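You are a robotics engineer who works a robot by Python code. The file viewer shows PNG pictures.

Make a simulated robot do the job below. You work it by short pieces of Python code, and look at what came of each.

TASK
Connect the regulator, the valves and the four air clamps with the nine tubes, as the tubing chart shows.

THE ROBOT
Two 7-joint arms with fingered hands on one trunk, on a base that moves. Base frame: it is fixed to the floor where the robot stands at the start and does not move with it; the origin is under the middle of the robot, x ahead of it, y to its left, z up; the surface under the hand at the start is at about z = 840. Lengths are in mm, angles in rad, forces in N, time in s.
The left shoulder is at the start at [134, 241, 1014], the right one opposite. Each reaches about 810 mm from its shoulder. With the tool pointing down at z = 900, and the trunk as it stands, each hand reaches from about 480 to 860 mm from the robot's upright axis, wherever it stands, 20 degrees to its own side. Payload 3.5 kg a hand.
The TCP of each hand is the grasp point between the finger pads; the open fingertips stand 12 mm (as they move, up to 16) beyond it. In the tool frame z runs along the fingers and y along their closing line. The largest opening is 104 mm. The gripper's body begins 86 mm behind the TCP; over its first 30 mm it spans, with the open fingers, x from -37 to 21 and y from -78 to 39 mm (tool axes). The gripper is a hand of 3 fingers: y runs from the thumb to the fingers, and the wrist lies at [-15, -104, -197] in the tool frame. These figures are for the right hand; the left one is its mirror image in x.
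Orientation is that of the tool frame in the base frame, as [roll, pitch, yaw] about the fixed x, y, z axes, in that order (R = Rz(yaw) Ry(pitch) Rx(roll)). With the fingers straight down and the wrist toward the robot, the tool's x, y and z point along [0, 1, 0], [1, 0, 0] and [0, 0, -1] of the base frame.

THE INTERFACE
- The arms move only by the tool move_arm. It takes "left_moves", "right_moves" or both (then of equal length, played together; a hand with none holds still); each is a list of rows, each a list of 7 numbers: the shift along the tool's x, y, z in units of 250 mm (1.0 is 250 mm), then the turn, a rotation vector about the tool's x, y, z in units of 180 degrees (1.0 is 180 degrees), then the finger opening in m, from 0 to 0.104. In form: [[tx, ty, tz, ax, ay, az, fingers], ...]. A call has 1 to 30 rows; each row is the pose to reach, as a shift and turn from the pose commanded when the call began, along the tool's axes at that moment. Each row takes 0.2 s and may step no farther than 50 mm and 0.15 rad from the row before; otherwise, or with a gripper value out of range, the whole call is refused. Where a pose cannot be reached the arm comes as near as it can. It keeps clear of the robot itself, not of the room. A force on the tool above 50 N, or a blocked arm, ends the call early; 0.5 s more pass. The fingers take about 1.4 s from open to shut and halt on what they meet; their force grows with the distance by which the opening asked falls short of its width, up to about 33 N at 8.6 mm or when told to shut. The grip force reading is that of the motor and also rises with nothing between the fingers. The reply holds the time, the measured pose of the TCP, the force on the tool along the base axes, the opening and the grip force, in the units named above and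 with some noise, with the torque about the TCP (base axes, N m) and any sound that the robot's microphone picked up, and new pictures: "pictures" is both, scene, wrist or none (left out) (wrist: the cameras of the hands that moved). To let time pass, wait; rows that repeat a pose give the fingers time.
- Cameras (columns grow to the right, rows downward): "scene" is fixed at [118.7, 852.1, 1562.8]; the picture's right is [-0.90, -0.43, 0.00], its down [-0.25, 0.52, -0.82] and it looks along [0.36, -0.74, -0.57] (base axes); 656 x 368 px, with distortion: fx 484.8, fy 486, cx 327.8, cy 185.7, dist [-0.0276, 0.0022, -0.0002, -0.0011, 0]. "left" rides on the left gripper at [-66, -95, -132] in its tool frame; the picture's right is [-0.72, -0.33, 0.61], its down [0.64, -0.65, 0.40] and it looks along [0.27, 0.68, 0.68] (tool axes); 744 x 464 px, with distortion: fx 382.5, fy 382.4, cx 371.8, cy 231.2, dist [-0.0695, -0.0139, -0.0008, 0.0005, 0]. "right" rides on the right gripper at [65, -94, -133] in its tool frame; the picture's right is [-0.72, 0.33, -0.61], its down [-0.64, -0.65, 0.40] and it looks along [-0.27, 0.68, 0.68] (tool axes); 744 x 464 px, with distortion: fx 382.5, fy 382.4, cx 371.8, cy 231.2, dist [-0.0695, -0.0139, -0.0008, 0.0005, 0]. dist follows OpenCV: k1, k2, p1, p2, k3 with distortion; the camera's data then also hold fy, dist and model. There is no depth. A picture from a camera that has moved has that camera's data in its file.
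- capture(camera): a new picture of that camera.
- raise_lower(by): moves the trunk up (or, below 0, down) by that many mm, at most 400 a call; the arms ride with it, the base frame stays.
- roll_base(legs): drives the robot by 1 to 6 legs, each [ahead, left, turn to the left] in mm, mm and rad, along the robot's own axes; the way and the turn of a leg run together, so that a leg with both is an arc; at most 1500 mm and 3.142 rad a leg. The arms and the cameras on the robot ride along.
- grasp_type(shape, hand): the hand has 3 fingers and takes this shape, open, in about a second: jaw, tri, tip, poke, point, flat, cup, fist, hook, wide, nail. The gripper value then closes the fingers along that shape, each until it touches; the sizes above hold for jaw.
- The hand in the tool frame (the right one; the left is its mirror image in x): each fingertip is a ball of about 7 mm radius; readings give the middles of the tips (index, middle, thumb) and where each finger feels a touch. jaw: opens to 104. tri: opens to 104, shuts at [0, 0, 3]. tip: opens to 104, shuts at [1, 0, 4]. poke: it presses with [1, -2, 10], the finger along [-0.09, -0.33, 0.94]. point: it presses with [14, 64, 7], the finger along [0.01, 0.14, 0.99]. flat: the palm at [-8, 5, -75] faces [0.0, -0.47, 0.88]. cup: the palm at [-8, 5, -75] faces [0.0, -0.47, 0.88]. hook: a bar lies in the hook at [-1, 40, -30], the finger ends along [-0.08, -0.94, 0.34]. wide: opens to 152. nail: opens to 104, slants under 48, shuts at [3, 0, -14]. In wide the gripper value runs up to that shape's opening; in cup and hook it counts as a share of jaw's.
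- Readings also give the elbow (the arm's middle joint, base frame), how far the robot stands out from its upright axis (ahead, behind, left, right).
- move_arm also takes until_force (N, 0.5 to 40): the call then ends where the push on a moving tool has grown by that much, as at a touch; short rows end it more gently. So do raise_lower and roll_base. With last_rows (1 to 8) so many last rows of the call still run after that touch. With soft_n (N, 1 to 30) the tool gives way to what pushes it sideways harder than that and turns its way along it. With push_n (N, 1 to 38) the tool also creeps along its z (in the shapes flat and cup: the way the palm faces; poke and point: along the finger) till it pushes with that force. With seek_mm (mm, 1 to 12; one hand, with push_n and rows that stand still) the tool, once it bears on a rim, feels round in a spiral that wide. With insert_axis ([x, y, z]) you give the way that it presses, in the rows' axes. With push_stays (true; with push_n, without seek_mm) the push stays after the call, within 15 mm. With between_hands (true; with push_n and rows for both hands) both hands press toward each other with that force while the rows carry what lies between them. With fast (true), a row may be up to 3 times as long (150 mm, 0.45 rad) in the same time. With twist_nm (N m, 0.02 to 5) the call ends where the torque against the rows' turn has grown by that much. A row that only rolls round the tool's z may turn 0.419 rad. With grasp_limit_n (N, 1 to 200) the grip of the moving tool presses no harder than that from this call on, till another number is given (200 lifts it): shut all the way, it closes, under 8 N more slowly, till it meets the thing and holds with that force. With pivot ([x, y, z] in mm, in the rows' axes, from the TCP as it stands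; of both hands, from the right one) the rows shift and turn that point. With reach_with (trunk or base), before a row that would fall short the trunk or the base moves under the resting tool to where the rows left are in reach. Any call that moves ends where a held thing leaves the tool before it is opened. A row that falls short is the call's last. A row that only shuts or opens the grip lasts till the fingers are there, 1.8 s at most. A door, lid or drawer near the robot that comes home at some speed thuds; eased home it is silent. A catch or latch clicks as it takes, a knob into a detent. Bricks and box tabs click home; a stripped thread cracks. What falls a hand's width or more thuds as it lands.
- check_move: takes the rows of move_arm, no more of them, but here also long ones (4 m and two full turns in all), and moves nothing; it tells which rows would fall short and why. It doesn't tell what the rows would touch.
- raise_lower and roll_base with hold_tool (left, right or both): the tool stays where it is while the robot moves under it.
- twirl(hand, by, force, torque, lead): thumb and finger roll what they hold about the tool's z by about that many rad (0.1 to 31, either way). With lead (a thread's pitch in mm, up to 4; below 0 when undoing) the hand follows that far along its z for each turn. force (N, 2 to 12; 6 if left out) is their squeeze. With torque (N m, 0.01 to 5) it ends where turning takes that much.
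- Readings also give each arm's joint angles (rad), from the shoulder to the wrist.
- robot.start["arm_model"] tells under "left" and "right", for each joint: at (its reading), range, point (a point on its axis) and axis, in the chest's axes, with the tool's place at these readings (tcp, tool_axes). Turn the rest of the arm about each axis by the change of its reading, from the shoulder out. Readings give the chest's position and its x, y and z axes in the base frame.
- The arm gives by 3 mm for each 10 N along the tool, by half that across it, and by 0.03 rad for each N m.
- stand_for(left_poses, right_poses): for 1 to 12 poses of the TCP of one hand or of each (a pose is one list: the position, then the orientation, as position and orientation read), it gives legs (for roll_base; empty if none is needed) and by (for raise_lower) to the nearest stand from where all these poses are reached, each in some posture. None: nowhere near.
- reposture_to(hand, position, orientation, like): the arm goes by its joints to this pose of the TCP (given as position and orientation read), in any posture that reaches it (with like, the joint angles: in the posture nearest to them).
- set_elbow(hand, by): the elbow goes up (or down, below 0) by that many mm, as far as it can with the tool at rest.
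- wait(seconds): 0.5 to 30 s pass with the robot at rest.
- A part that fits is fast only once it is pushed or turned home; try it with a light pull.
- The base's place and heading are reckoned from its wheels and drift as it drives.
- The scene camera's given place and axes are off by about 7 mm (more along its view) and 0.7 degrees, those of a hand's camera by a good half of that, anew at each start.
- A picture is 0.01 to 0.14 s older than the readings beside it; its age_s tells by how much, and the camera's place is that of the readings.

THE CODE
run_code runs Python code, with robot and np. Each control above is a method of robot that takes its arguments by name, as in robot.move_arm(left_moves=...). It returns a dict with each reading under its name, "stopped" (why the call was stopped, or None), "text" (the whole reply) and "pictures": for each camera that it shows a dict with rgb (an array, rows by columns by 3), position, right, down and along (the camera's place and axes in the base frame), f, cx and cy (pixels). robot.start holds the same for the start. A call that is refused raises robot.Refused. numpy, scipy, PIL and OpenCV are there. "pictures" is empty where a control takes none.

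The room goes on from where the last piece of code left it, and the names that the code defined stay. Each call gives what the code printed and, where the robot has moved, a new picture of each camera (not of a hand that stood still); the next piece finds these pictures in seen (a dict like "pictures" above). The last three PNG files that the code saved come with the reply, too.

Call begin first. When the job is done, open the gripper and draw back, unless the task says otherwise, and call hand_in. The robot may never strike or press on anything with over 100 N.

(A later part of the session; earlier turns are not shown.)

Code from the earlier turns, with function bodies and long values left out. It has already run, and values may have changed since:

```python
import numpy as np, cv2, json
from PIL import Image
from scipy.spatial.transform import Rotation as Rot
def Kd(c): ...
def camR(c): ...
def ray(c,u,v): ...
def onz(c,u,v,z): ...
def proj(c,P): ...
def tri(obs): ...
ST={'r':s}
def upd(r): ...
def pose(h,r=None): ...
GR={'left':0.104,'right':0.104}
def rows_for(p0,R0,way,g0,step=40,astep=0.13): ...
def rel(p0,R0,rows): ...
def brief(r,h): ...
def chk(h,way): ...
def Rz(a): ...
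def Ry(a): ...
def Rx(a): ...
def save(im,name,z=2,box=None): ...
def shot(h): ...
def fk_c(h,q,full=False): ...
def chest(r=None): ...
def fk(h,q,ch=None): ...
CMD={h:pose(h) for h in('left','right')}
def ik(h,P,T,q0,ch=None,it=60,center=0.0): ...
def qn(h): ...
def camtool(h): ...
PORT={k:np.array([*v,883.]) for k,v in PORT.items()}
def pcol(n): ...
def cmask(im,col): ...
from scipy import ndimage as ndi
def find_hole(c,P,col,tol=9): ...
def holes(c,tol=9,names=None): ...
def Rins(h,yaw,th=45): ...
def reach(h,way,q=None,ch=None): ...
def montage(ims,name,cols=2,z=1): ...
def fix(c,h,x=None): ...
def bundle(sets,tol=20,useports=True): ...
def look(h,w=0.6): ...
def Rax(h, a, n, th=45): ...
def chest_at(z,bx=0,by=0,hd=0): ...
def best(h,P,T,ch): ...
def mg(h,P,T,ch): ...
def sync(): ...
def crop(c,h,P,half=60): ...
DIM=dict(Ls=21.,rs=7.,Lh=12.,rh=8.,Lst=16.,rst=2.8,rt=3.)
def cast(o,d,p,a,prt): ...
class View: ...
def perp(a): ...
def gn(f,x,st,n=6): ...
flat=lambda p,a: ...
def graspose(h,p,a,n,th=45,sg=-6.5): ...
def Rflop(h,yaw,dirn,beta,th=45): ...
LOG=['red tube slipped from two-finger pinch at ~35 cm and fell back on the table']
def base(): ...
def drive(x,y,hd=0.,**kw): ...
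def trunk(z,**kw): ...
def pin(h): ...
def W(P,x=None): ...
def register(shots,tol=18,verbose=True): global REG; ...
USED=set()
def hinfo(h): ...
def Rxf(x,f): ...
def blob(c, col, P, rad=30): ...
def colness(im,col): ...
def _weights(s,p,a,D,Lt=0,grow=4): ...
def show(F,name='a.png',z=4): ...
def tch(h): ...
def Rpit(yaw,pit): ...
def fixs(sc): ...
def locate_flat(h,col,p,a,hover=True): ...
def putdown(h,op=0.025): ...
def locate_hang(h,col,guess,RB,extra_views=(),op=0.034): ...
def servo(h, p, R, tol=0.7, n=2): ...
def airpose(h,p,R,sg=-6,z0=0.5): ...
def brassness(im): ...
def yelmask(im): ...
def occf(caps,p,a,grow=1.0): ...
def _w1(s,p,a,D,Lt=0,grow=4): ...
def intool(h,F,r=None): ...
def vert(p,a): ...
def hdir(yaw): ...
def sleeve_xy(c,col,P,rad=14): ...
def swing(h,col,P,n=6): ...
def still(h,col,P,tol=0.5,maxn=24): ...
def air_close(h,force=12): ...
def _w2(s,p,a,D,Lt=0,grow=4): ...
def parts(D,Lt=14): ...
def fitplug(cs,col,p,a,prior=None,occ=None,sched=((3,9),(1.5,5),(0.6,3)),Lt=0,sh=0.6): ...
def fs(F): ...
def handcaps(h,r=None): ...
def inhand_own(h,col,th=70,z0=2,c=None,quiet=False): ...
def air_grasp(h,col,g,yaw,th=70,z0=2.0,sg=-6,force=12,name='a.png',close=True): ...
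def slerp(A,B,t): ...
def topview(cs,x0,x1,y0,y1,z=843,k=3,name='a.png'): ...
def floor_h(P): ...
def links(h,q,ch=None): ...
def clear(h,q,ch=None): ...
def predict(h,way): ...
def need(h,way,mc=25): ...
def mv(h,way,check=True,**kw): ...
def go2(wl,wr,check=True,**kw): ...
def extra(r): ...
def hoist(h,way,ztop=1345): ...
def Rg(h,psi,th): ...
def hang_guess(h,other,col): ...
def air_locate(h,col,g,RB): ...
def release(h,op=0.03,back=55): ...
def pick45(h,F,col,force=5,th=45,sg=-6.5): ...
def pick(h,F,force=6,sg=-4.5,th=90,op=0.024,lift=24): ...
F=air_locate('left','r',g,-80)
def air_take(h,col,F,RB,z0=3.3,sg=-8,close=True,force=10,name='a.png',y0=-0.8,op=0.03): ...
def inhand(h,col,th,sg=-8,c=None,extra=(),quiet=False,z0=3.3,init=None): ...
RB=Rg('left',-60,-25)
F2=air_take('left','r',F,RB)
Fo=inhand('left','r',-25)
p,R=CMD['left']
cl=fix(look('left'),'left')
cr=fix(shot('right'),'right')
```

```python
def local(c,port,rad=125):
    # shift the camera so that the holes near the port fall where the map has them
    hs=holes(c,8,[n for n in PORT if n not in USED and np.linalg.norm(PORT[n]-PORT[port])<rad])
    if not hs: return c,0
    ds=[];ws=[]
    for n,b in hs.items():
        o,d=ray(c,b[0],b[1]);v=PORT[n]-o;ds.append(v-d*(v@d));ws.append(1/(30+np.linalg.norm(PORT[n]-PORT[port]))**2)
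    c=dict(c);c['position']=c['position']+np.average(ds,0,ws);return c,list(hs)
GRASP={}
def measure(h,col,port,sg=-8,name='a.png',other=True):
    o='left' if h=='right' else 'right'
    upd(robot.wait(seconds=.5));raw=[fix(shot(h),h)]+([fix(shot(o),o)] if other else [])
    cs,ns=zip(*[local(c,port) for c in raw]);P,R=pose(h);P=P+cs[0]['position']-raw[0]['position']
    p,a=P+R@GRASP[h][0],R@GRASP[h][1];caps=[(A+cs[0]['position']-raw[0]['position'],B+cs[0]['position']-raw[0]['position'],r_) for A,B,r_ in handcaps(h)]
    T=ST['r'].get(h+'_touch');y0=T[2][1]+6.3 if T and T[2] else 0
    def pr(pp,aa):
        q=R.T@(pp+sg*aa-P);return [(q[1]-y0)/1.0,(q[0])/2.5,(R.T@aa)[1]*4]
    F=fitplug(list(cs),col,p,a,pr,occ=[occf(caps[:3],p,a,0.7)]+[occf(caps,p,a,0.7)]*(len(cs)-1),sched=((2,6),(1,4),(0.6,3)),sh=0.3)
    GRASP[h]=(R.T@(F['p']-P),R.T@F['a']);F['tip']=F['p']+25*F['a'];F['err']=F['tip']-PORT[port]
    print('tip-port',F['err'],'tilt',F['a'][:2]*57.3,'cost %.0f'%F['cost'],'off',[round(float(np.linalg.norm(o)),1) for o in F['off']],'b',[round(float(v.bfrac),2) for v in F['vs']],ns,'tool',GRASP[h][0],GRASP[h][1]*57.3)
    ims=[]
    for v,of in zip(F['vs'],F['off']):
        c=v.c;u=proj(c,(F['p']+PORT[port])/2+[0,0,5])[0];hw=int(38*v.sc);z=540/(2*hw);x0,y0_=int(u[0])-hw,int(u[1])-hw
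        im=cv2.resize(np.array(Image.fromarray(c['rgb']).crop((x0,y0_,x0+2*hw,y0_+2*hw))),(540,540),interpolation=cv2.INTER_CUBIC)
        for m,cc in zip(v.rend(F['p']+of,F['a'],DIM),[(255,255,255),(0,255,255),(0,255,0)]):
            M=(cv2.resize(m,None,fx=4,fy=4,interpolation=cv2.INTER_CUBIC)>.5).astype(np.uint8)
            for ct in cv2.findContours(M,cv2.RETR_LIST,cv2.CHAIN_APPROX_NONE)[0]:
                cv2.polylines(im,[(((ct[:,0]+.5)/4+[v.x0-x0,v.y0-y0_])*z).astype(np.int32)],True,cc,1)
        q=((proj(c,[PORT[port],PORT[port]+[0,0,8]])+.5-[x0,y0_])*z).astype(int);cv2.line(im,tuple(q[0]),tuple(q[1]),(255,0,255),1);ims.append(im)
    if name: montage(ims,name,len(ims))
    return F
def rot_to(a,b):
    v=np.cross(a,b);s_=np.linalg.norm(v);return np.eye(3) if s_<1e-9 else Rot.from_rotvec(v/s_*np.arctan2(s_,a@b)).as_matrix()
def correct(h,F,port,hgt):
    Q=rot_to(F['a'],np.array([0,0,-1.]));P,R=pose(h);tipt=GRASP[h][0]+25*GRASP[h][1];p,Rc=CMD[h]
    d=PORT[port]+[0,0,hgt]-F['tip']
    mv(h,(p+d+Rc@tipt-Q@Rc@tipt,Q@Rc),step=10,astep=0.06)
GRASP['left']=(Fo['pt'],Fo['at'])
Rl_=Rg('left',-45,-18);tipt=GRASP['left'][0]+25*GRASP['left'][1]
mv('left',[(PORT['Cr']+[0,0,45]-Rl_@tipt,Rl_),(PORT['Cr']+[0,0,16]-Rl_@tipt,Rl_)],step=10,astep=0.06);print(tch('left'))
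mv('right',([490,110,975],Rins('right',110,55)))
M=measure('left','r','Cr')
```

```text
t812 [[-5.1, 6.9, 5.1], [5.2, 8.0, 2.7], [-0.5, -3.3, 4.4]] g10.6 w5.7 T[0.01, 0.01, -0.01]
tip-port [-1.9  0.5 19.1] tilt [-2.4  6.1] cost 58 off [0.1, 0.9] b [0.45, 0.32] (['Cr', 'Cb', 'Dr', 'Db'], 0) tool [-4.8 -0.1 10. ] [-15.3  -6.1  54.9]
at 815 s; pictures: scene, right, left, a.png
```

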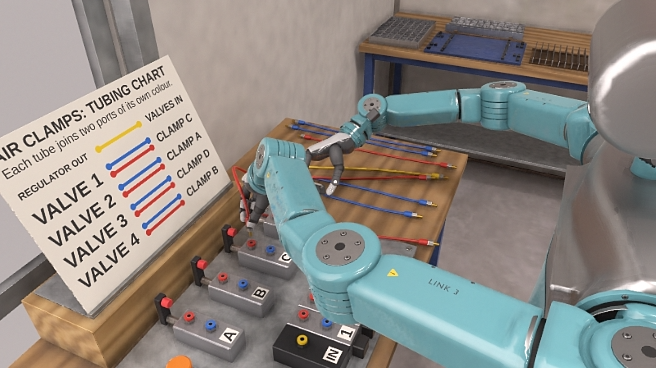

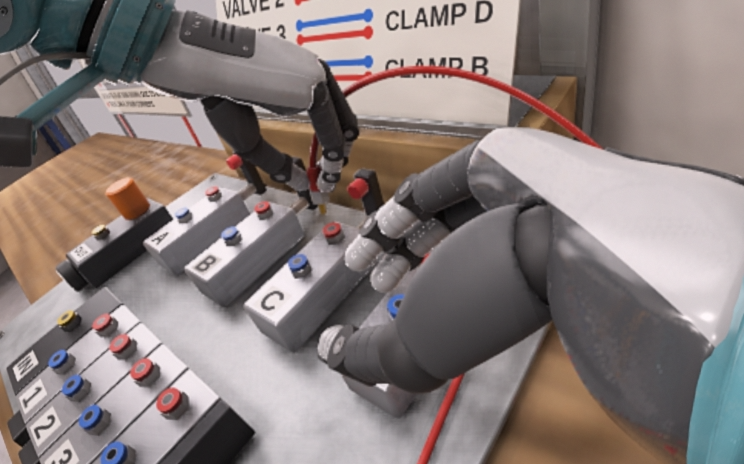

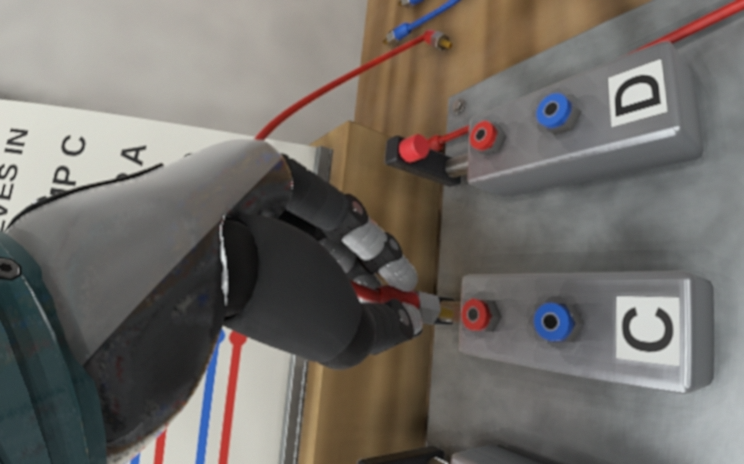

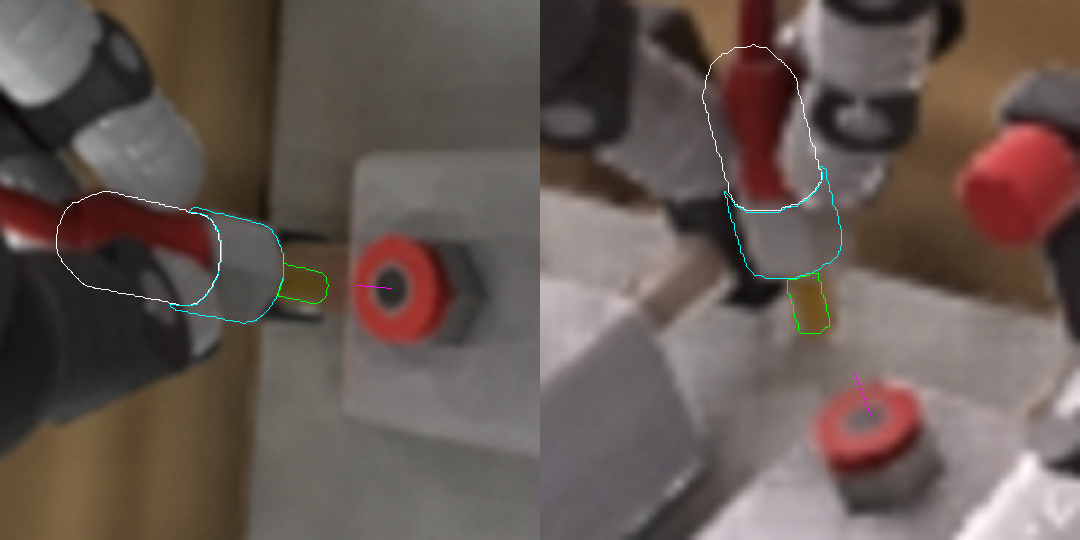

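```python
def find_hole(c,P,col,tol=9):
    q=(P-c['position'])@camR(c)
    if q[2]<50 or abs(q[0]/q[2])>1.1 or abs(q[1]/q[2])>0.7: return None
    u,v=proj(c,P)[0];sc=c['f']/q[2];w=int((tol+14)*sc);H,Wd=c['rgb'].shape[:2]
    if not(3<u<Wd-3 and 3<v<H-3): return None
    x0,y0=max(0,int(u)-w),max(0,int(v)-w);im=c['rgb'][y0:int(v)+w,x0:int(u)+w];k=3
    f=cv2.resize(im,None,fx=k,fy=k,interpolation=cv2.INTER_CUBIC).astype(np.float32);R,G,B=f[...,0],f[...,1],f[...,2]
    ch={'r':R-np.maximum(G,B),'b':B-np.maximum(R,(R+G)/2),'y':np.minimum(G,R)-B}[col];top=np.percentile(ch,99)
    if top<45: return None
    el=abs(((P-c['position'])/np.linalg.norm(P-c['position']))[2]);best=None
    for fr in(0.5,0.35,0.65):
        m=ch>fr*top;hl=ndi.binary_fill_holes(m)&~m;lab,n=ndi.label(hl)
        for i in range(1,n+1):
            hm=lab==i;a=hm.sum()/(sc*k)**2/el
            if not 14<a<100: continue
            cy,cx=ndi.center_of_mass(hm);cx=(cx+.5)/k-.5+x0;cy=(cy+.5)/k-.5+y0;d=np.hypot(cx-u,cy-v)/sc
            if d<tol and(best is None or d<best[2]): best=(cx,cy,d)
        if best: break
    return best
correct('left',M,'Cr',8);M=measure('left','r','Cr');print(tch('left'))
```

```text
tip-port [ 1.7 -0.4  8.4] tilt [3.8 3.9] cost 59 off [0.4, 0.1] b [0.45, 0.35] (['Cr', 'Cb', 'Dr', 'Db'], ['Br', 'Cr', 'Cb']) tool [-7.5  2.1  9.9] [-9.9 -6.  56.1]
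t816 [[-5.3, 7.3, 5.2], [5.6, 7.5, 2.5], [-0.7, -3.6, 4.5]] g10.2 w5.7 T[0.0, -0.01, 0.0]
at 816 s; pictures: scene, left, a.png
```

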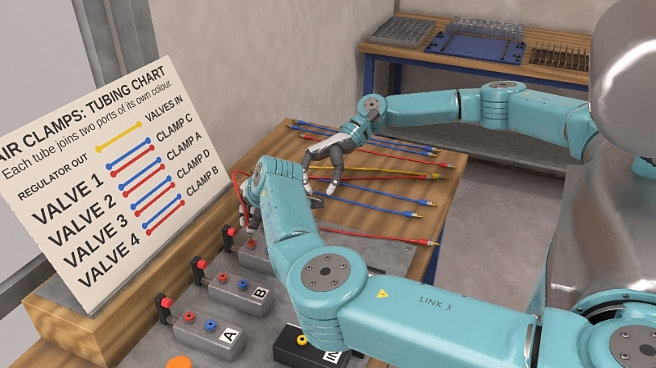

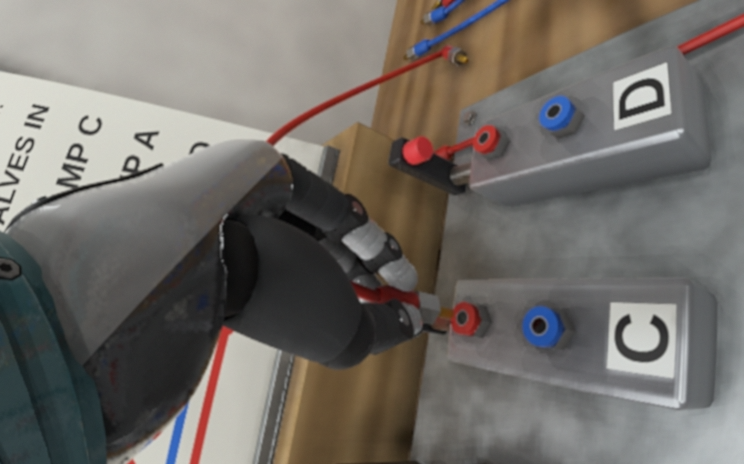

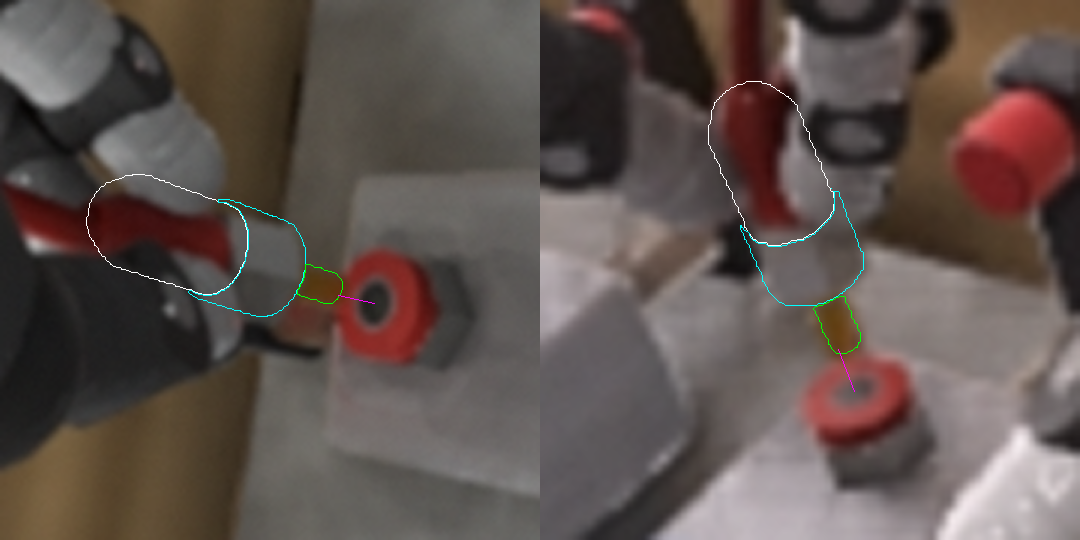

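```python
for v in M['vs']:
    u=proj(v.c,M['p']+M['a']*19)[0];x,y=int(round(u[0])),int(round(u[1]));print(v.c['rgb'][y,x-4:x+5].tolist(),v.c['rgb'][y-6:y+7:2,x].tolist())
    u=proj(v.c,M['p']-M['a']*8)[0];x,y=int(round(u[0])),int(round(u[1]));print(v.c['rgb'][y-2:y+3:2,x].tolist())
montage([cv2.resize(v.im,None,fx=5,fy=5,interpolation=cv2.INTER_CUBIC) for v in M['vs']]+[cv2.resize((np.dstack([v.C,v.B,np.maximum(v.wc,v.wb)*.6])*255).astype(np.uint8),None,fx=5,fy=5) for v in M['vs']],'a.png',2)
```

```text
[[74, 72, 69], [75, 72, 69], [77, 73, 67], [80, 71, 62], [81, 66, 49], [80, 59, 33], [81, 56, 22], [82, 55, 18], [82, 54, 16]] [[80, 75, 67], [81, 71, 59], [84, 72, 57], [81, 66, 49], [78, 59, 36], [82, 59, 31], [91, 59, 41]]
[[66, 18, 16], [65, 18, 15], [63, 20, 18]]
[[100, 86, 77], [106, 89, 72], [97, 76, 52], [91, 67, 35], [92, 64, 29], [95, 66, 31], [103, 75, 44], [112, 89, 67], [128, 110, 97]] [[92, 82, 79], [96, 85, 81], [98, 81, 65], [92, 64, 29], [95, 64, 21], [98, 66, 27], [99, 69, 39]]
[[55, 14, 14], [58, 14, 14], [66, 19, 19]]
at 816 s; pictures: a.png
```

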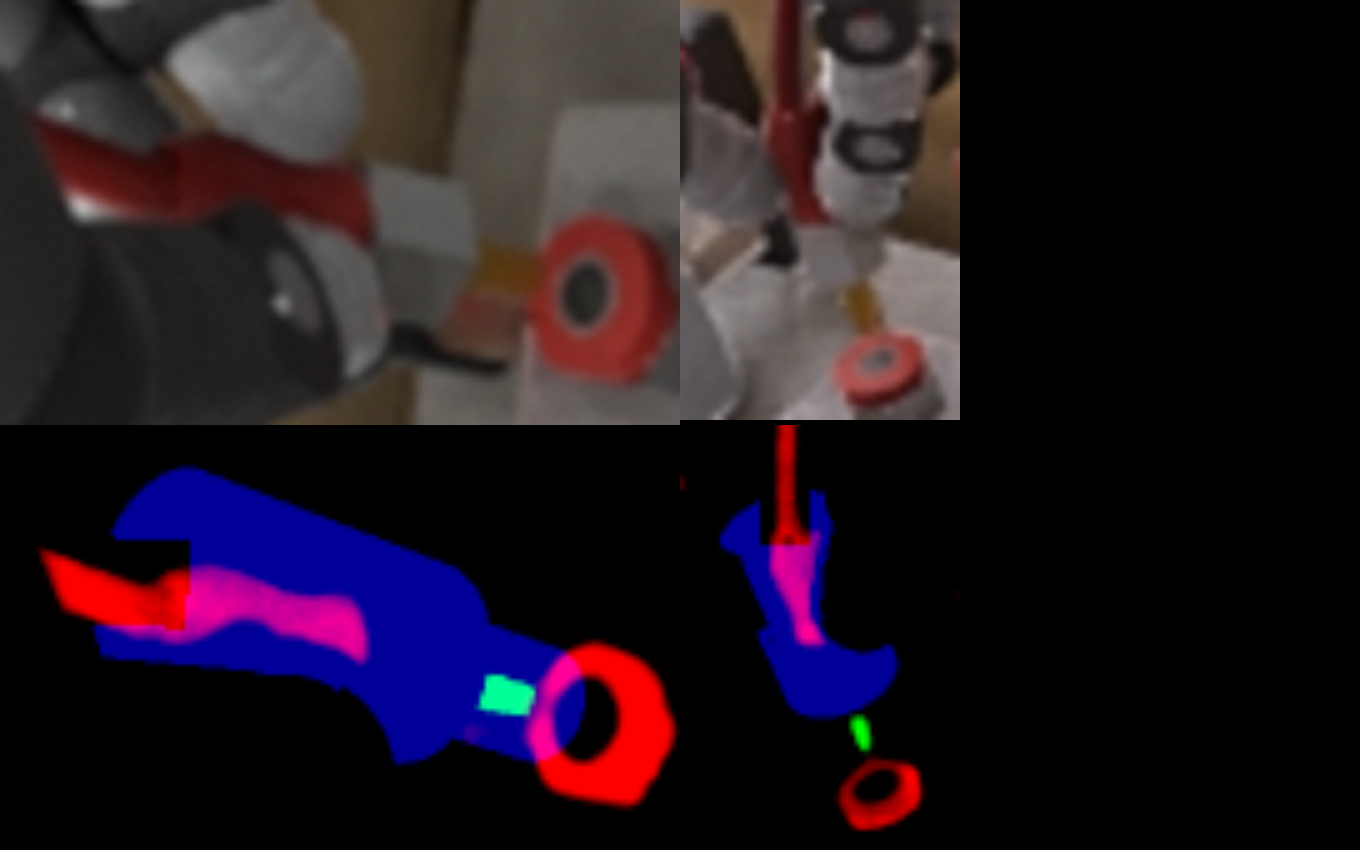

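```python
def touches(h,n=4):
    T=[]
    for i in range(n):
        r=upd(robot.wait(seconds=.5));t=r.get(h+'_touch')
        if not t: return []
        T.append([x if x else [np.nan]*3 for x in t])
    T=np.array(T,float);return [np.nanmean(T[:,k],0) for k in range(3) if np.isfinite(T[:,k,0]).sum()>n/2]
def fitheld(cs,col,p,a,tw,caps,prior=None,sched=((2.5,6),(1.2,4),(0.6,2.5)),sh=0.3):
    n=len(cs);off=np.zeros((n,2));g=lambda x,k:cv2.GaussianBlur(x,(0,0),k)
    for sig,grow in sched:
        vs=[]
        for i,c in enumerate(cs):
            v=View(c,col,p,a,9+grow,occf(caps,p,a,0.3),3);oc=v.occ;v.occ=None;v.weights(p,a,DIM,0,grow)
            f=v.im.astype(np.float32);q=(f[...,1]-f[...,2])/(f[...,1]+12)*np.clip(((f[...,1]+1)/(f[...,0]+1)-0.45)/0.1,0,1)
            reg=v.dn(cast(v.o,v.d,p,a,[(9,25+grow,2.5+grow,1)])[0]>0)*(1-oc)
            ym=yelmask(v.im);reg=reg*(1-ym)
            if col=='y': reg=reg*(1-v.dn(cast(v.o,v.d,p,a,[(-20,4,8,1)])[0]>0))
            ex=(v.rend(p,a,DIM)[2]*(1-oc)).sum()/v.sc**2;v.hi=0
            if ex>12 and (reg>.5).sum()>10:
                v.hi=hi=np.sort(q[reg>.5])[-max(3,int(0.2*ex*v.sc**2))];v.B=np.clip((q-0.42*hi)/(0.35*hi),0,1)
            v.wb=reg*(v.hi>0.36);v.bfrac=v.hi
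            v.wc=v.wc*v.dn(cast(v.o,v.d,p,a,[(-24,6,7+grow,1)])[0]>0);vs.append(v)
        dv=lambda i,o:camR(cs[i])[:,:2]@o;u,w=perp(a)
        def un(x):
            aa=a+(x[3]*u+x[4]*w)/25;return p+x[:3],aa/np.linalg.norm(aa),off+x[5:].reshape(-1,2)
        def f(x):
            pp,aa,oo=un(x);r=[]
            for i,v in enumerate(vs):
                c_,h_,b_=v.rend(pp+dv(i,oo[i]),aa,dict(DIM,dr=0.2));k=sig*v.sc/1.5
                r+=[g(np.maximum(v.C-g(c_,.7),0)*v.wc,k).ravel()/v.sc,g((g(b_,.7)-v.B)*v.wb,k).ravel()/v.sc*1.5]
            r.append(oo.ravel()/sh*0.5)
            r.append(np.array([(np.linalg.norm(np.cross(t-pp,aa))-(6.7 if (t-pp)@aa<1 else 7.3))/0.6 for t in tw]))
            if prior: r.append(np.array(prior(pp,aa),float))
            return np.concatenate(r)
        x,cost,H=gn(f,np.zeros(5+2*n),np.full(5+2*n,0.3+0.2*sig),8);p,a,off=un(x)
    return dict(p=p,a=a,D=dict(DIM),cost=cost,vs=vs,off=[dv(i,off[i]) for i in range(n)],dr=np.zeros(n))
def drawfit(F,center,port=None,name='a.png',S=480):
    ims=[]
    for v,of in zip(F['vs'],F['off']):
        c=v.c;u=proj(c,center)[0];hw=int(38*v.sc);z=S/(2*hw);x0,y0_=int(u[0])-hw,int(u[1])-hw
        im=cv2.resize(np.array(Image.fromarray(c['rgb']).crop((x0,y0_,x0+2*hw,y0_+2*hw))),(S,S),interpolation=cv2.INTER_CUBIC)
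        im=(255*(im/255.)**0.75).astype(np.uint8)
        for m,cc in zip(v.rend(F['p']+of,F['a'],DIM),[(255,255,255),(0,255,255),(0,255,0)]):
            M_=(cv2.resize(m,None,fx=4,fy=4,interpolation=cv2.INTER_CUBIC)>.5).astype(np.uint8)
            for ct in cv2.findContours(M_,cv2.RETR_LIST,cv2.CHAIN_APPROX_NONE)[0]:
                cv2.polylines(im,[(((ct[:,0]+.5)/4+[v.x0-x0,v.y0-y0_])*z).astype(np.int32)],True,cc,1)
        if port: q=((proj(c,[PORT[port],PORT[port]+[0,0,8]])+.5-[x0,y0_])*z).astype(int);cv2.line(im,tuple(q[0]),tuple(q[1]),(255,0,255),1)
        ims.append(im)
    montage(ims,name,len(ims))
def measure(h,col,port,name='a.png',other=True,n=3):
    o='left' if h=='right' else 'right'
    T=touches(h,n);raw=[fix(shot(h),h)]+([fix(shot(o),o)] if other else [])
    cs,ns=zip(*[local(c,port) for c in raw]);P,R=pose(h);d=cs[0]['position']-raw[0]['position'];P=P+d
    p,a=P+R@GRASP[h][0],R@GRASP[h][1];caps=[(A+d,B+d,r_) for A,B,r_ in handcaps(h)]
    F=fitheld(list(cs),col,p,a,[P+R@t for t in T],caps,lambda pp,aa:list((aa-a)*3)+[(pp-p)@a/4])
    GRASP[h]=(R.T@(F['p']-P),R.T@F['a']);F['tip']=F['p']+25*F['a'];F['err']=F['tip']-PORT[port]
    print('tip-port',F['err'],'tilt',F['a'][:2]*57.3,'cost %.0f'%F['cost'],'off',[round(float(np.linalg.norm(o)),1) for o in F['off']],'b',[round(float(v.bfrac),2) for v in F['vs']],[len(x) if x else 0 for x in ns],'tool',GRASP[h][0],GRASP[h][1]*57.3)
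    if name: drawfit(F,(F['p']+PORT[port])/2+[0,0,5],port,name)
    return F
t=np.radians(20);GRASP['left']=(np.array([0,3,3.5])+7*np.array([-np.sin(t),0,np.cos(t)]),np.array([-np.sin(t),0,np.cos(t)]))
M=measure('left','r','Cr')
```

```text
tip-port [2.7 0.8 5.9] tilt [-1.8 -1.9] cost 28 off [1.3, 0.8] b [0.53, 0.51] [4, 4] tool [-3.2  1.7 13.6] [-17.7  -5.8  54.2]
at 818 s; pictures: scene, a.png
```

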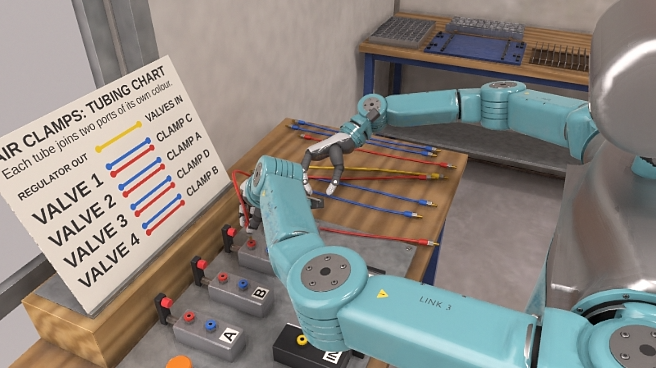

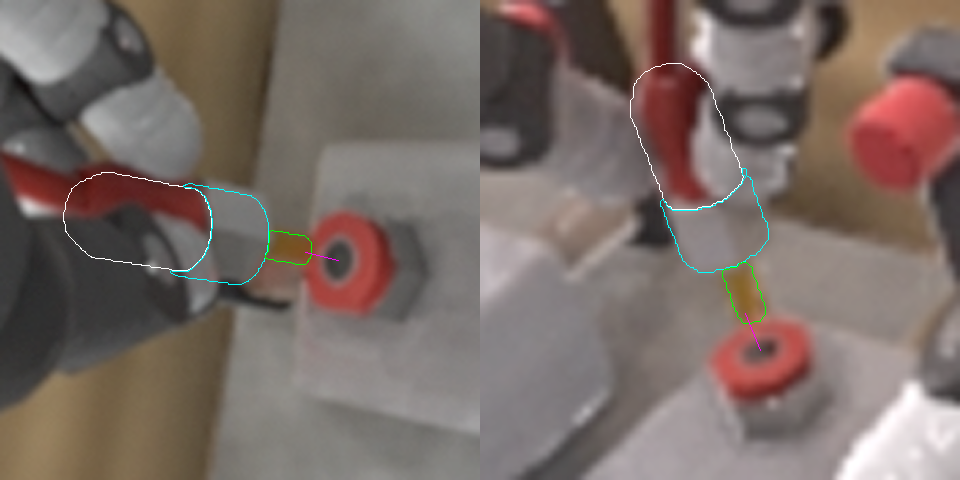

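```python
import inspect, time
print(GRASP)
print(M)
print(PORT['Cr'])
print(pose('left'),pose('right'))
```

```text
{'left': (array([-3.2,  1.7, 13.6]), array([-0.3, -0.1,  0.9]))}
{'p': array([580.6, 248.7, 934.9]), 'a': array([-0., -0., -1.]), 'D': {'Ls': 20.0, 'rs': 6.5, 'Lh': 11.0, 'rh': 7.3, 'Lst': 14.0, 'rst': 2.45, 'rt': 2.75}, 'cost': np.float64(27.730616588374737), 'vs': [<View object at 0x7f986ed03e70>, <View object at 0x7f986ed02a50>], 'off': [array([-0.1, -1.2,  0.3]), array([-0.6,  0.4, -0.2])], 'dr': array([0., 0.]), 'tip': array([579.8, 247.9, 910. ]), 'err': array([2.7, 0.8, 5.9])}
[577.1 247.1 904.1]
(array([576.7, 249.8, 947.5]), array([[ 0.7,  0.7,  0.3],
       [ 0.7, -0.7,  0.1],
       [ 0.3,  0.1, -1. ]])) (array([489.7, 110.7, 975.5]), array([[-0.2,  0.9, -0.3],
       [ 0.5,  0.3,  0.8],
       [ 0.8, -0. , -0.6]]))
at 818 s; pictures: none, as the robot has not moved
```

```python
M=measure('left','r','Cr');print(hinfo('left'))
montage([shot('left'),shot('right')],'b.png',2)
save(shot('scene'),'c.png',2)
```

```text
tip-port [2.6 0.6 6. ] tilt [-2.4 -1.8] cost 26 off [1.1, 0.8] b [0.54, 0.49] [4, 3] tool [-3.3  2.  13.5] [-18.1  -6.3  54. ]
left tips [[-8.5, 11.1, 4.9], [9.2, 11.4, 4.2], [0.1, -9.6, 3.1]] touch [[-4.7, 7.0, 4.5], [6.4, 7.5, 3.0], [0.5, -3.5, 5.0]] w 5.7 g 10.0 []
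at 819 s; pictures: scene, a.png, b.png, c.png
```

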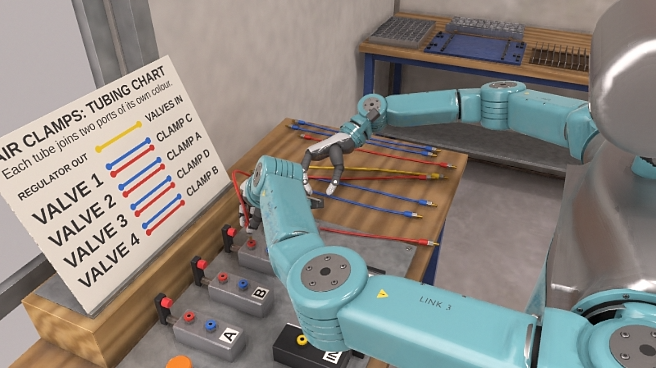

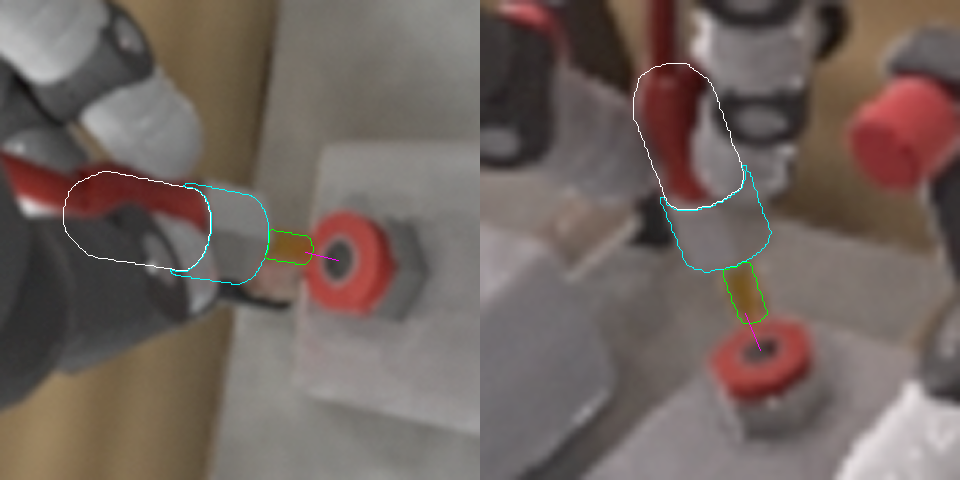

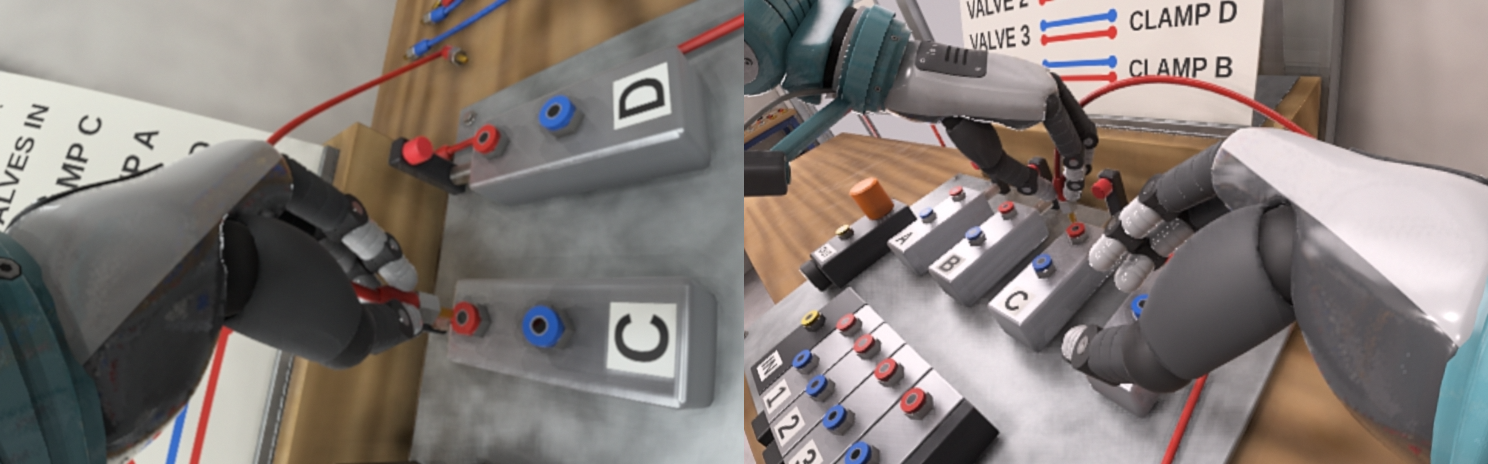

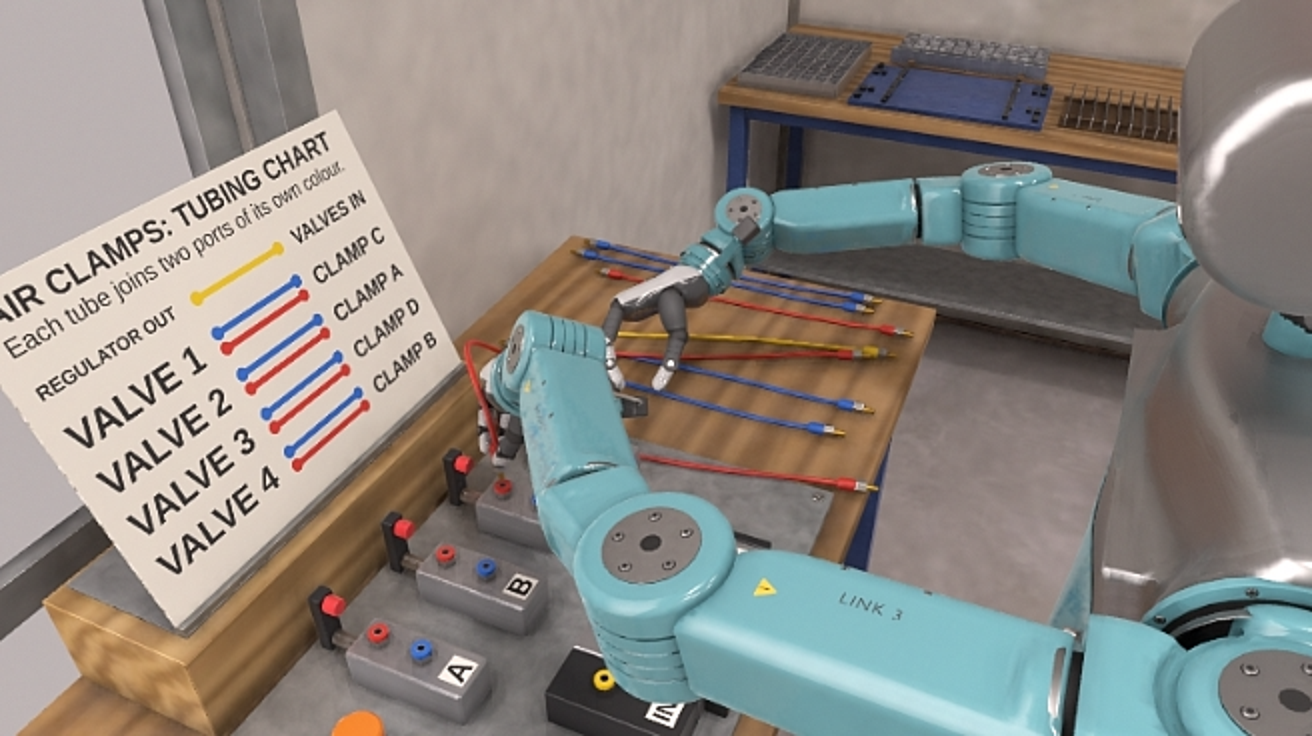

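```python
correct('left',M,'Cr',3.0);upd(robot.wait(seconds=.5))
M=measure('left','r','Cr');print(brief(ST['r'],'left'),tch('left'))
```

```text
tip-port [-1.4 -1.   3.2] tilt [1.2 1.3] cost 12 off [0.6, 0.4] b [0.53, 0.48] [3, 4] tool [-2.4  1.7 13.4] [-16.1  -6.4  54.6]
t822 left p[571.8 247.2 945.2] F[ 0.5 -0.8 -0.8] w5.7 g10.0 stop:None t822 [[-4.8, 7.3, 4.7], [6.6, 7.8, 3.0], [-0.3, -3.6, 4.4]] g10.0 w5.7 T[0.02, 0.03, -0.03]
at 822 s; pictures: scene, left, a.png
```

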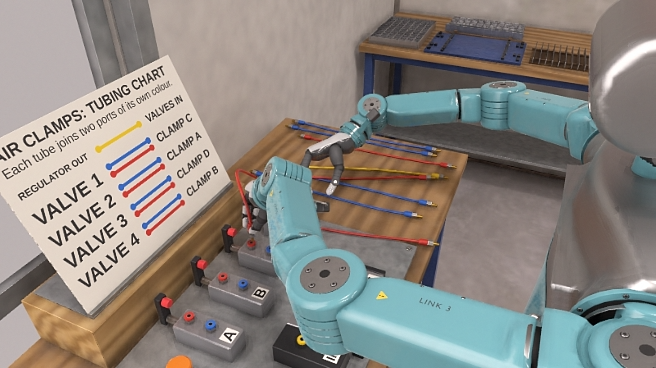

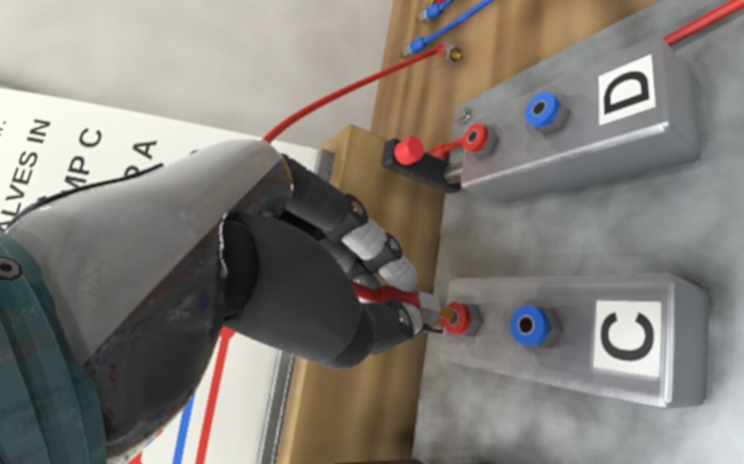

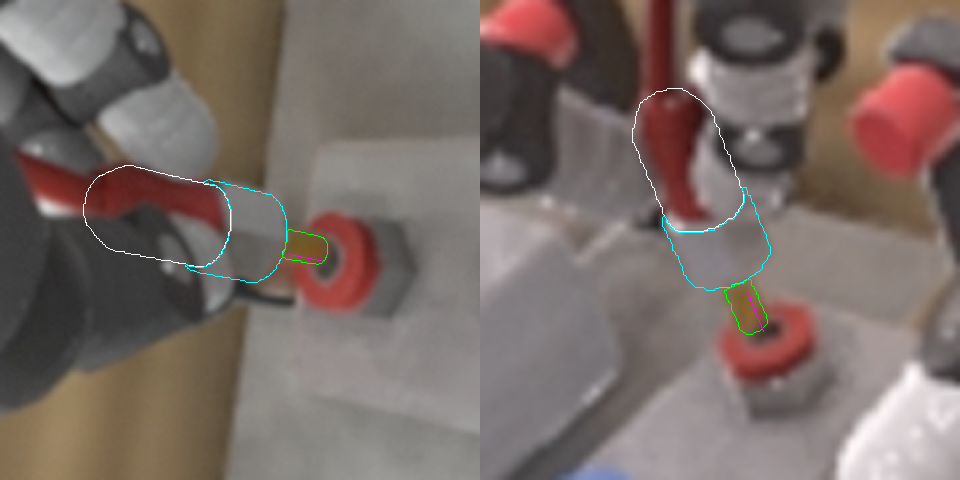

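```python
p,R=CMD['left']
mv('left',(p+[1.2,0.9,0],R));upd(robot.wait(seconds=.5));print(brief(ST['r'],'left'))
p,R=CMD['left'];Z0=pose('left')[0][2]-3.2
r=mv('left',(p+[0,0,-12],R),step=1.0,until_force=2.5);print(brief(r,'left'),'depth',Z0-pose('left')[0][2],tch('left'))
print(r['text'])
M=measure('left','r','Cr');print(brief(ST['r'],'left'),tch('left'))
```

```text
t823 left p[573.4 247.7 945.6] F[ 0.5 -0.2 -0.1] w5.7 g9.3 stop:None
t826 left p[573.8 247.8 936. ] F[ 0.7 -0.1  0.5] w5.7 g10.0 stop:stopped in row 12 (left hand): the force on the tool changed by as much as was asked; the commanded pose now lies on the row's line, as far along as the tool got depth 6.399999999999977 t826 [[-4.4, 6.7, 4.9], [6.2, 7.9, 2.8], [0.3, -3.8, 3.9]] g10.0 w5.7 T[0.04, 0.01, 0.0]
time: 825.9
left_position: [573.8, 247.8, 936.0]
left_orientation: [3.024, -0.323, 0.82]
left_contact_force: [0.7, -0.1, 0.5]
left_ft_torque: [0.04, 0.01, 0.0]
left_width: 5.7
left_grip_force: 10.0
left_shape: tri
left_fingertips: [[-9.4, 10.5, 4.6], [9.2, 11.4, 4.2], [0.1, -9.6, 3.1]]
left_touch: [[-4.4, 6.7, 4.9], [6.2, 7.9, 2.8], [0.3, -3.8, 3.9]]
left_joint angles: [1.515, 0.016, -1.499, 0.962, 0.874, -0.833, 0.269]
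left_elbow: [264.7, 511.2, 1135.2]
right_position: [489.6, 110.8, 975.4]
right_orientation: [-3.14, -0.96, 1.913]
right_contact_force: [0.3, -0.2, 0.9]
right_ft_torque: [0.0, 0.01, 0.0]
right_width: 30.9
right_grip_force: 0.1
right_shape: tri
right_fingertips: [[9.0, 22.0, 3.1], [-9.1, 21.7, 3.1], [0.1, -23.1, 2.8]]
right_joint angles: [1.361, 0.843, -1.379, 1.201, 2.442, -0.84, -0.155]
right_elbow: [180.7, -153.1, 1120.2]
left joints allow a turn about the tool's z of: [0.524, -1.222]
trunk travel left (down, up): [-289.0, 465.0]
robot x, y, heading: [-101.9, 290.7, 0.005]
stands out: [713.0, 240.0, 295.0, 513.0]
chest position: [-51.1, 293.3, 1195.2]
chest axes: [[0.9906, 0.0042, -0.1366], [-0.0042, 1.0, 0.0], [0.1366, 0.0006, 0.9906]]
stops so far: 1
stopped in row 12 (left hand): the force on the tool changed by as much as was asked; the commanded pose now lies on the row's line, as far along as the tool got
tip-port [-3.5  3.6 -3.5] tilt [-7.6  5.9] cost 1 off [0.3, 0.0] b [0.12, 0.2] [4, 3] tool [-2.8  0.3 11.8] [-18.7 -15.8  51.8]
t827 left p[574.  247.9 936.1] F[-0.3  0.9 -0.3] w5.7 g10.6 stop:None t827 [[-4.6, 6.6, 5.0], [6.2, 7.7, 2.8], [0.2, -4.2, 4.4]] g10.6 w5.7 T[0.0, 0.02, -0.02]
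at 827 s; pictures: scene, left, a.png
```

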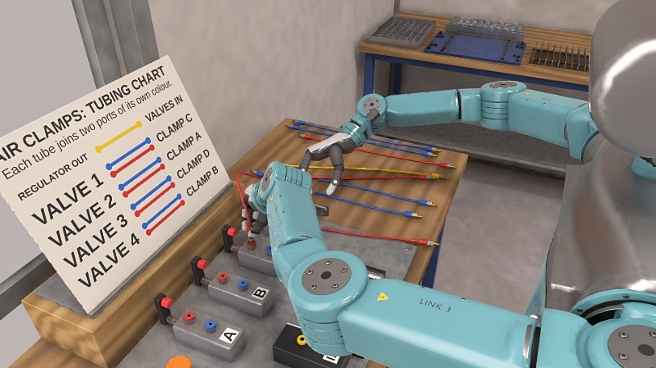

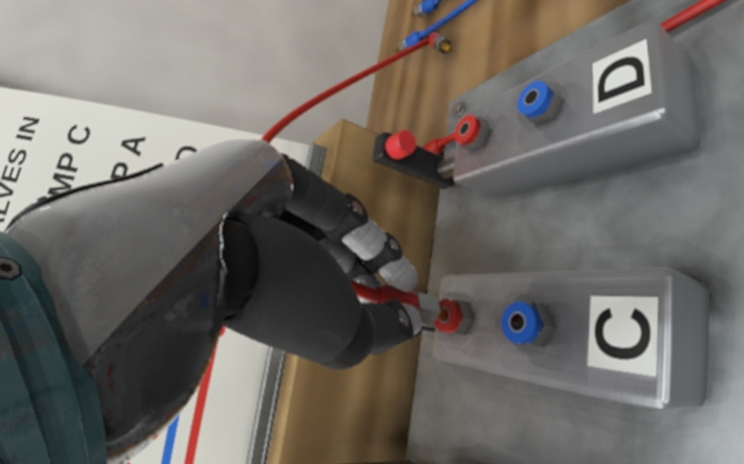

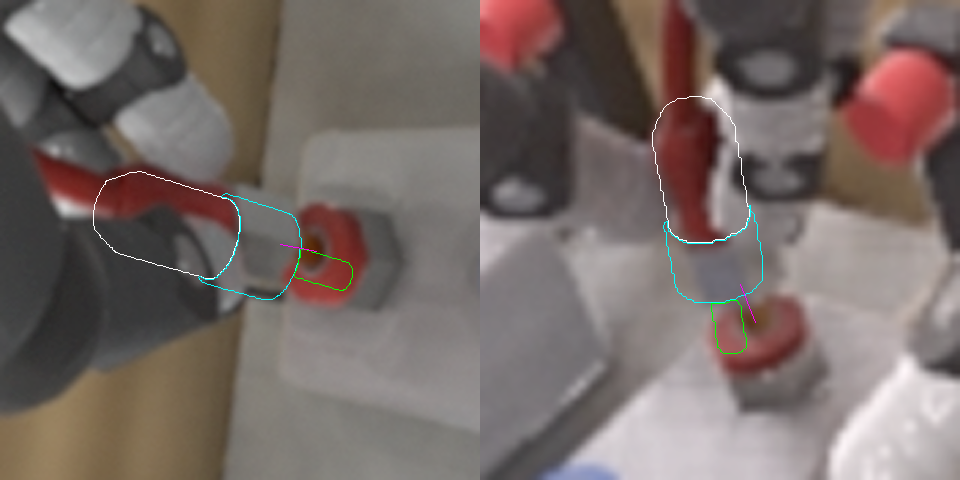

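```python
GRASP['left']=(np.array([-2.4,1.7,13.4]),np.array([-16.1,-6.4,54.6])/np.linalg.norm([-16.1,-6.4,54.6]))
def pushlog(h,n,dz=1.0,fmax=14):
    for i in range(n):
        p,R=CMD[h];r=mv(h,[(p+[0,0,-dz],R),(p+[0,0,-dz],R),(p+[0,0,-dz],R)])
        P=pose(h)[0];F=np.array(r[h+'_contact_force']);print(f"cmd {Z0-CMD[h][0][2]:.1f} depth {Z0-P[2]:.1f} F{F}",tch(h),r.get('sound') or '')
        if F[2]>fmax or not r.get(h+'_touch'): break
    return r
r=pushlog('left',8,1.0,10)
print([k for k in r.keys()])
def pair(port,name='a.png',half=45,z=5):
    ims=[]
    for h in('left','right'):
        c=shot(h);cf=fix(c,h);P=PORT[port]+[0,0,12];sc=c['f']/((P-cf['position'])@camR(cf))[2]
        im=crop(c,h,P,int(half*sc));im=cv2.resize(im,(480,480),interpolation=cv2.INTER_CUBIC);ims.append((255*(im/255.)**0.75).astype(np.uint8))
    montage(ims,name,2)
pair('Cr')
```

```text
cmd 7.4 depth 6.5 F[ 0.3 -0.4  1.4] t828 [[-5.2, 6.4, 5.0], [6.2, 8.7, 2.6], [0.0, -3.7, 4.9]] g10.6 w5.7 T[0.04, 0.02, 0.0] 
cmd 8.4 depth 6.6 F[0.2 0.2 2.4] t829 [[-4.5, 7.2, 5.2], [6.3, 8.3, 2.7], [-0.2, -3.3, 3.9]] g9.8 w5.7 T[0.04, 0.0, 0.0] 
cmd 9.4 depth 7.4 F[0.8 0.2 3.9] t829 [[-4.7, 7.3, 5.2], [6.1, 8.0, 2.7], [0.4, -4.8, 4.2]] g10.1 w5.6 T[0.02, -0.03, -0.01] 
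cmd 10.4 depth 5.9 F[0.3 0.4 4.6] t830 [[-5.4, 7.6, 4.6], [6.0, 8.1, 3.3], [0.0, -3.8, 3.7]] g10.1 w5.6 T[0.05, -0.03, 0.0] 
cmd 11.4 depth 6.3 F[0.7 0.  4.3] t831 [[-5.3, 6.9, 5.2], [5.8, 7.6, 2.9], [-0.1, -3.3, 3.3]] g10.0 w5.6 T[0.0, 0.02, -0.01] 
cmd 12.4 depth 9.3 F[ 0.5 -0.5  3.5] t832 [[-5.5, 7.2, 4.8], [5.4, 7.9, 2.4], [-0.1, -4.1, 3.6]] g10.1 w5.6 T[0.01, 0.01, 0.02] 
cmd 13.4 depth 9.4 F[0.2 0.4 4.9] t832 [[-5.0, 7.0, 4.7], [5.9, 7.5, 3.1], [0.6, -4.3, 4.2]] g9.9 w5.6 T[0.0, 0.02, 0.02] 
cmd 14.4 depth 10.2 F[0.9 0.5 5.5] t833 [[-4.9, 7.0, 5.1], [6.4, 8.4, 2.8], [-0.1, -4.5, 3.9]] g9.8 w5.6 T[0.03, -0.05, 0.01] 
['stopped', 'text', 'time', 'left_position', 'left_orientation', 'left_contact_force', 'left_mean force', 'left_ft_torque', 'left_width', 'left_grip_force', 'left_shape', 'left_fingertips', 'left_touch', 'left_joint angles', 'left_elbow', 'right_position', 'right_orientation', 'right_contact_force', 'right_mean force', 'right_ft_torque', 'right_width', 'right_grip_force', 'right_shape', 'right_fingertips', 'right_joint angles', 'right_elbow', "left joints allow a turn about the tool's z of", 'trunk travel left (down, up)', 'robot x, y, heading', 'stands out', 'chest position', 'chest axes', 'stops so far', 'pictures']
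at 833 s; pictures: scene, left, a.png
```

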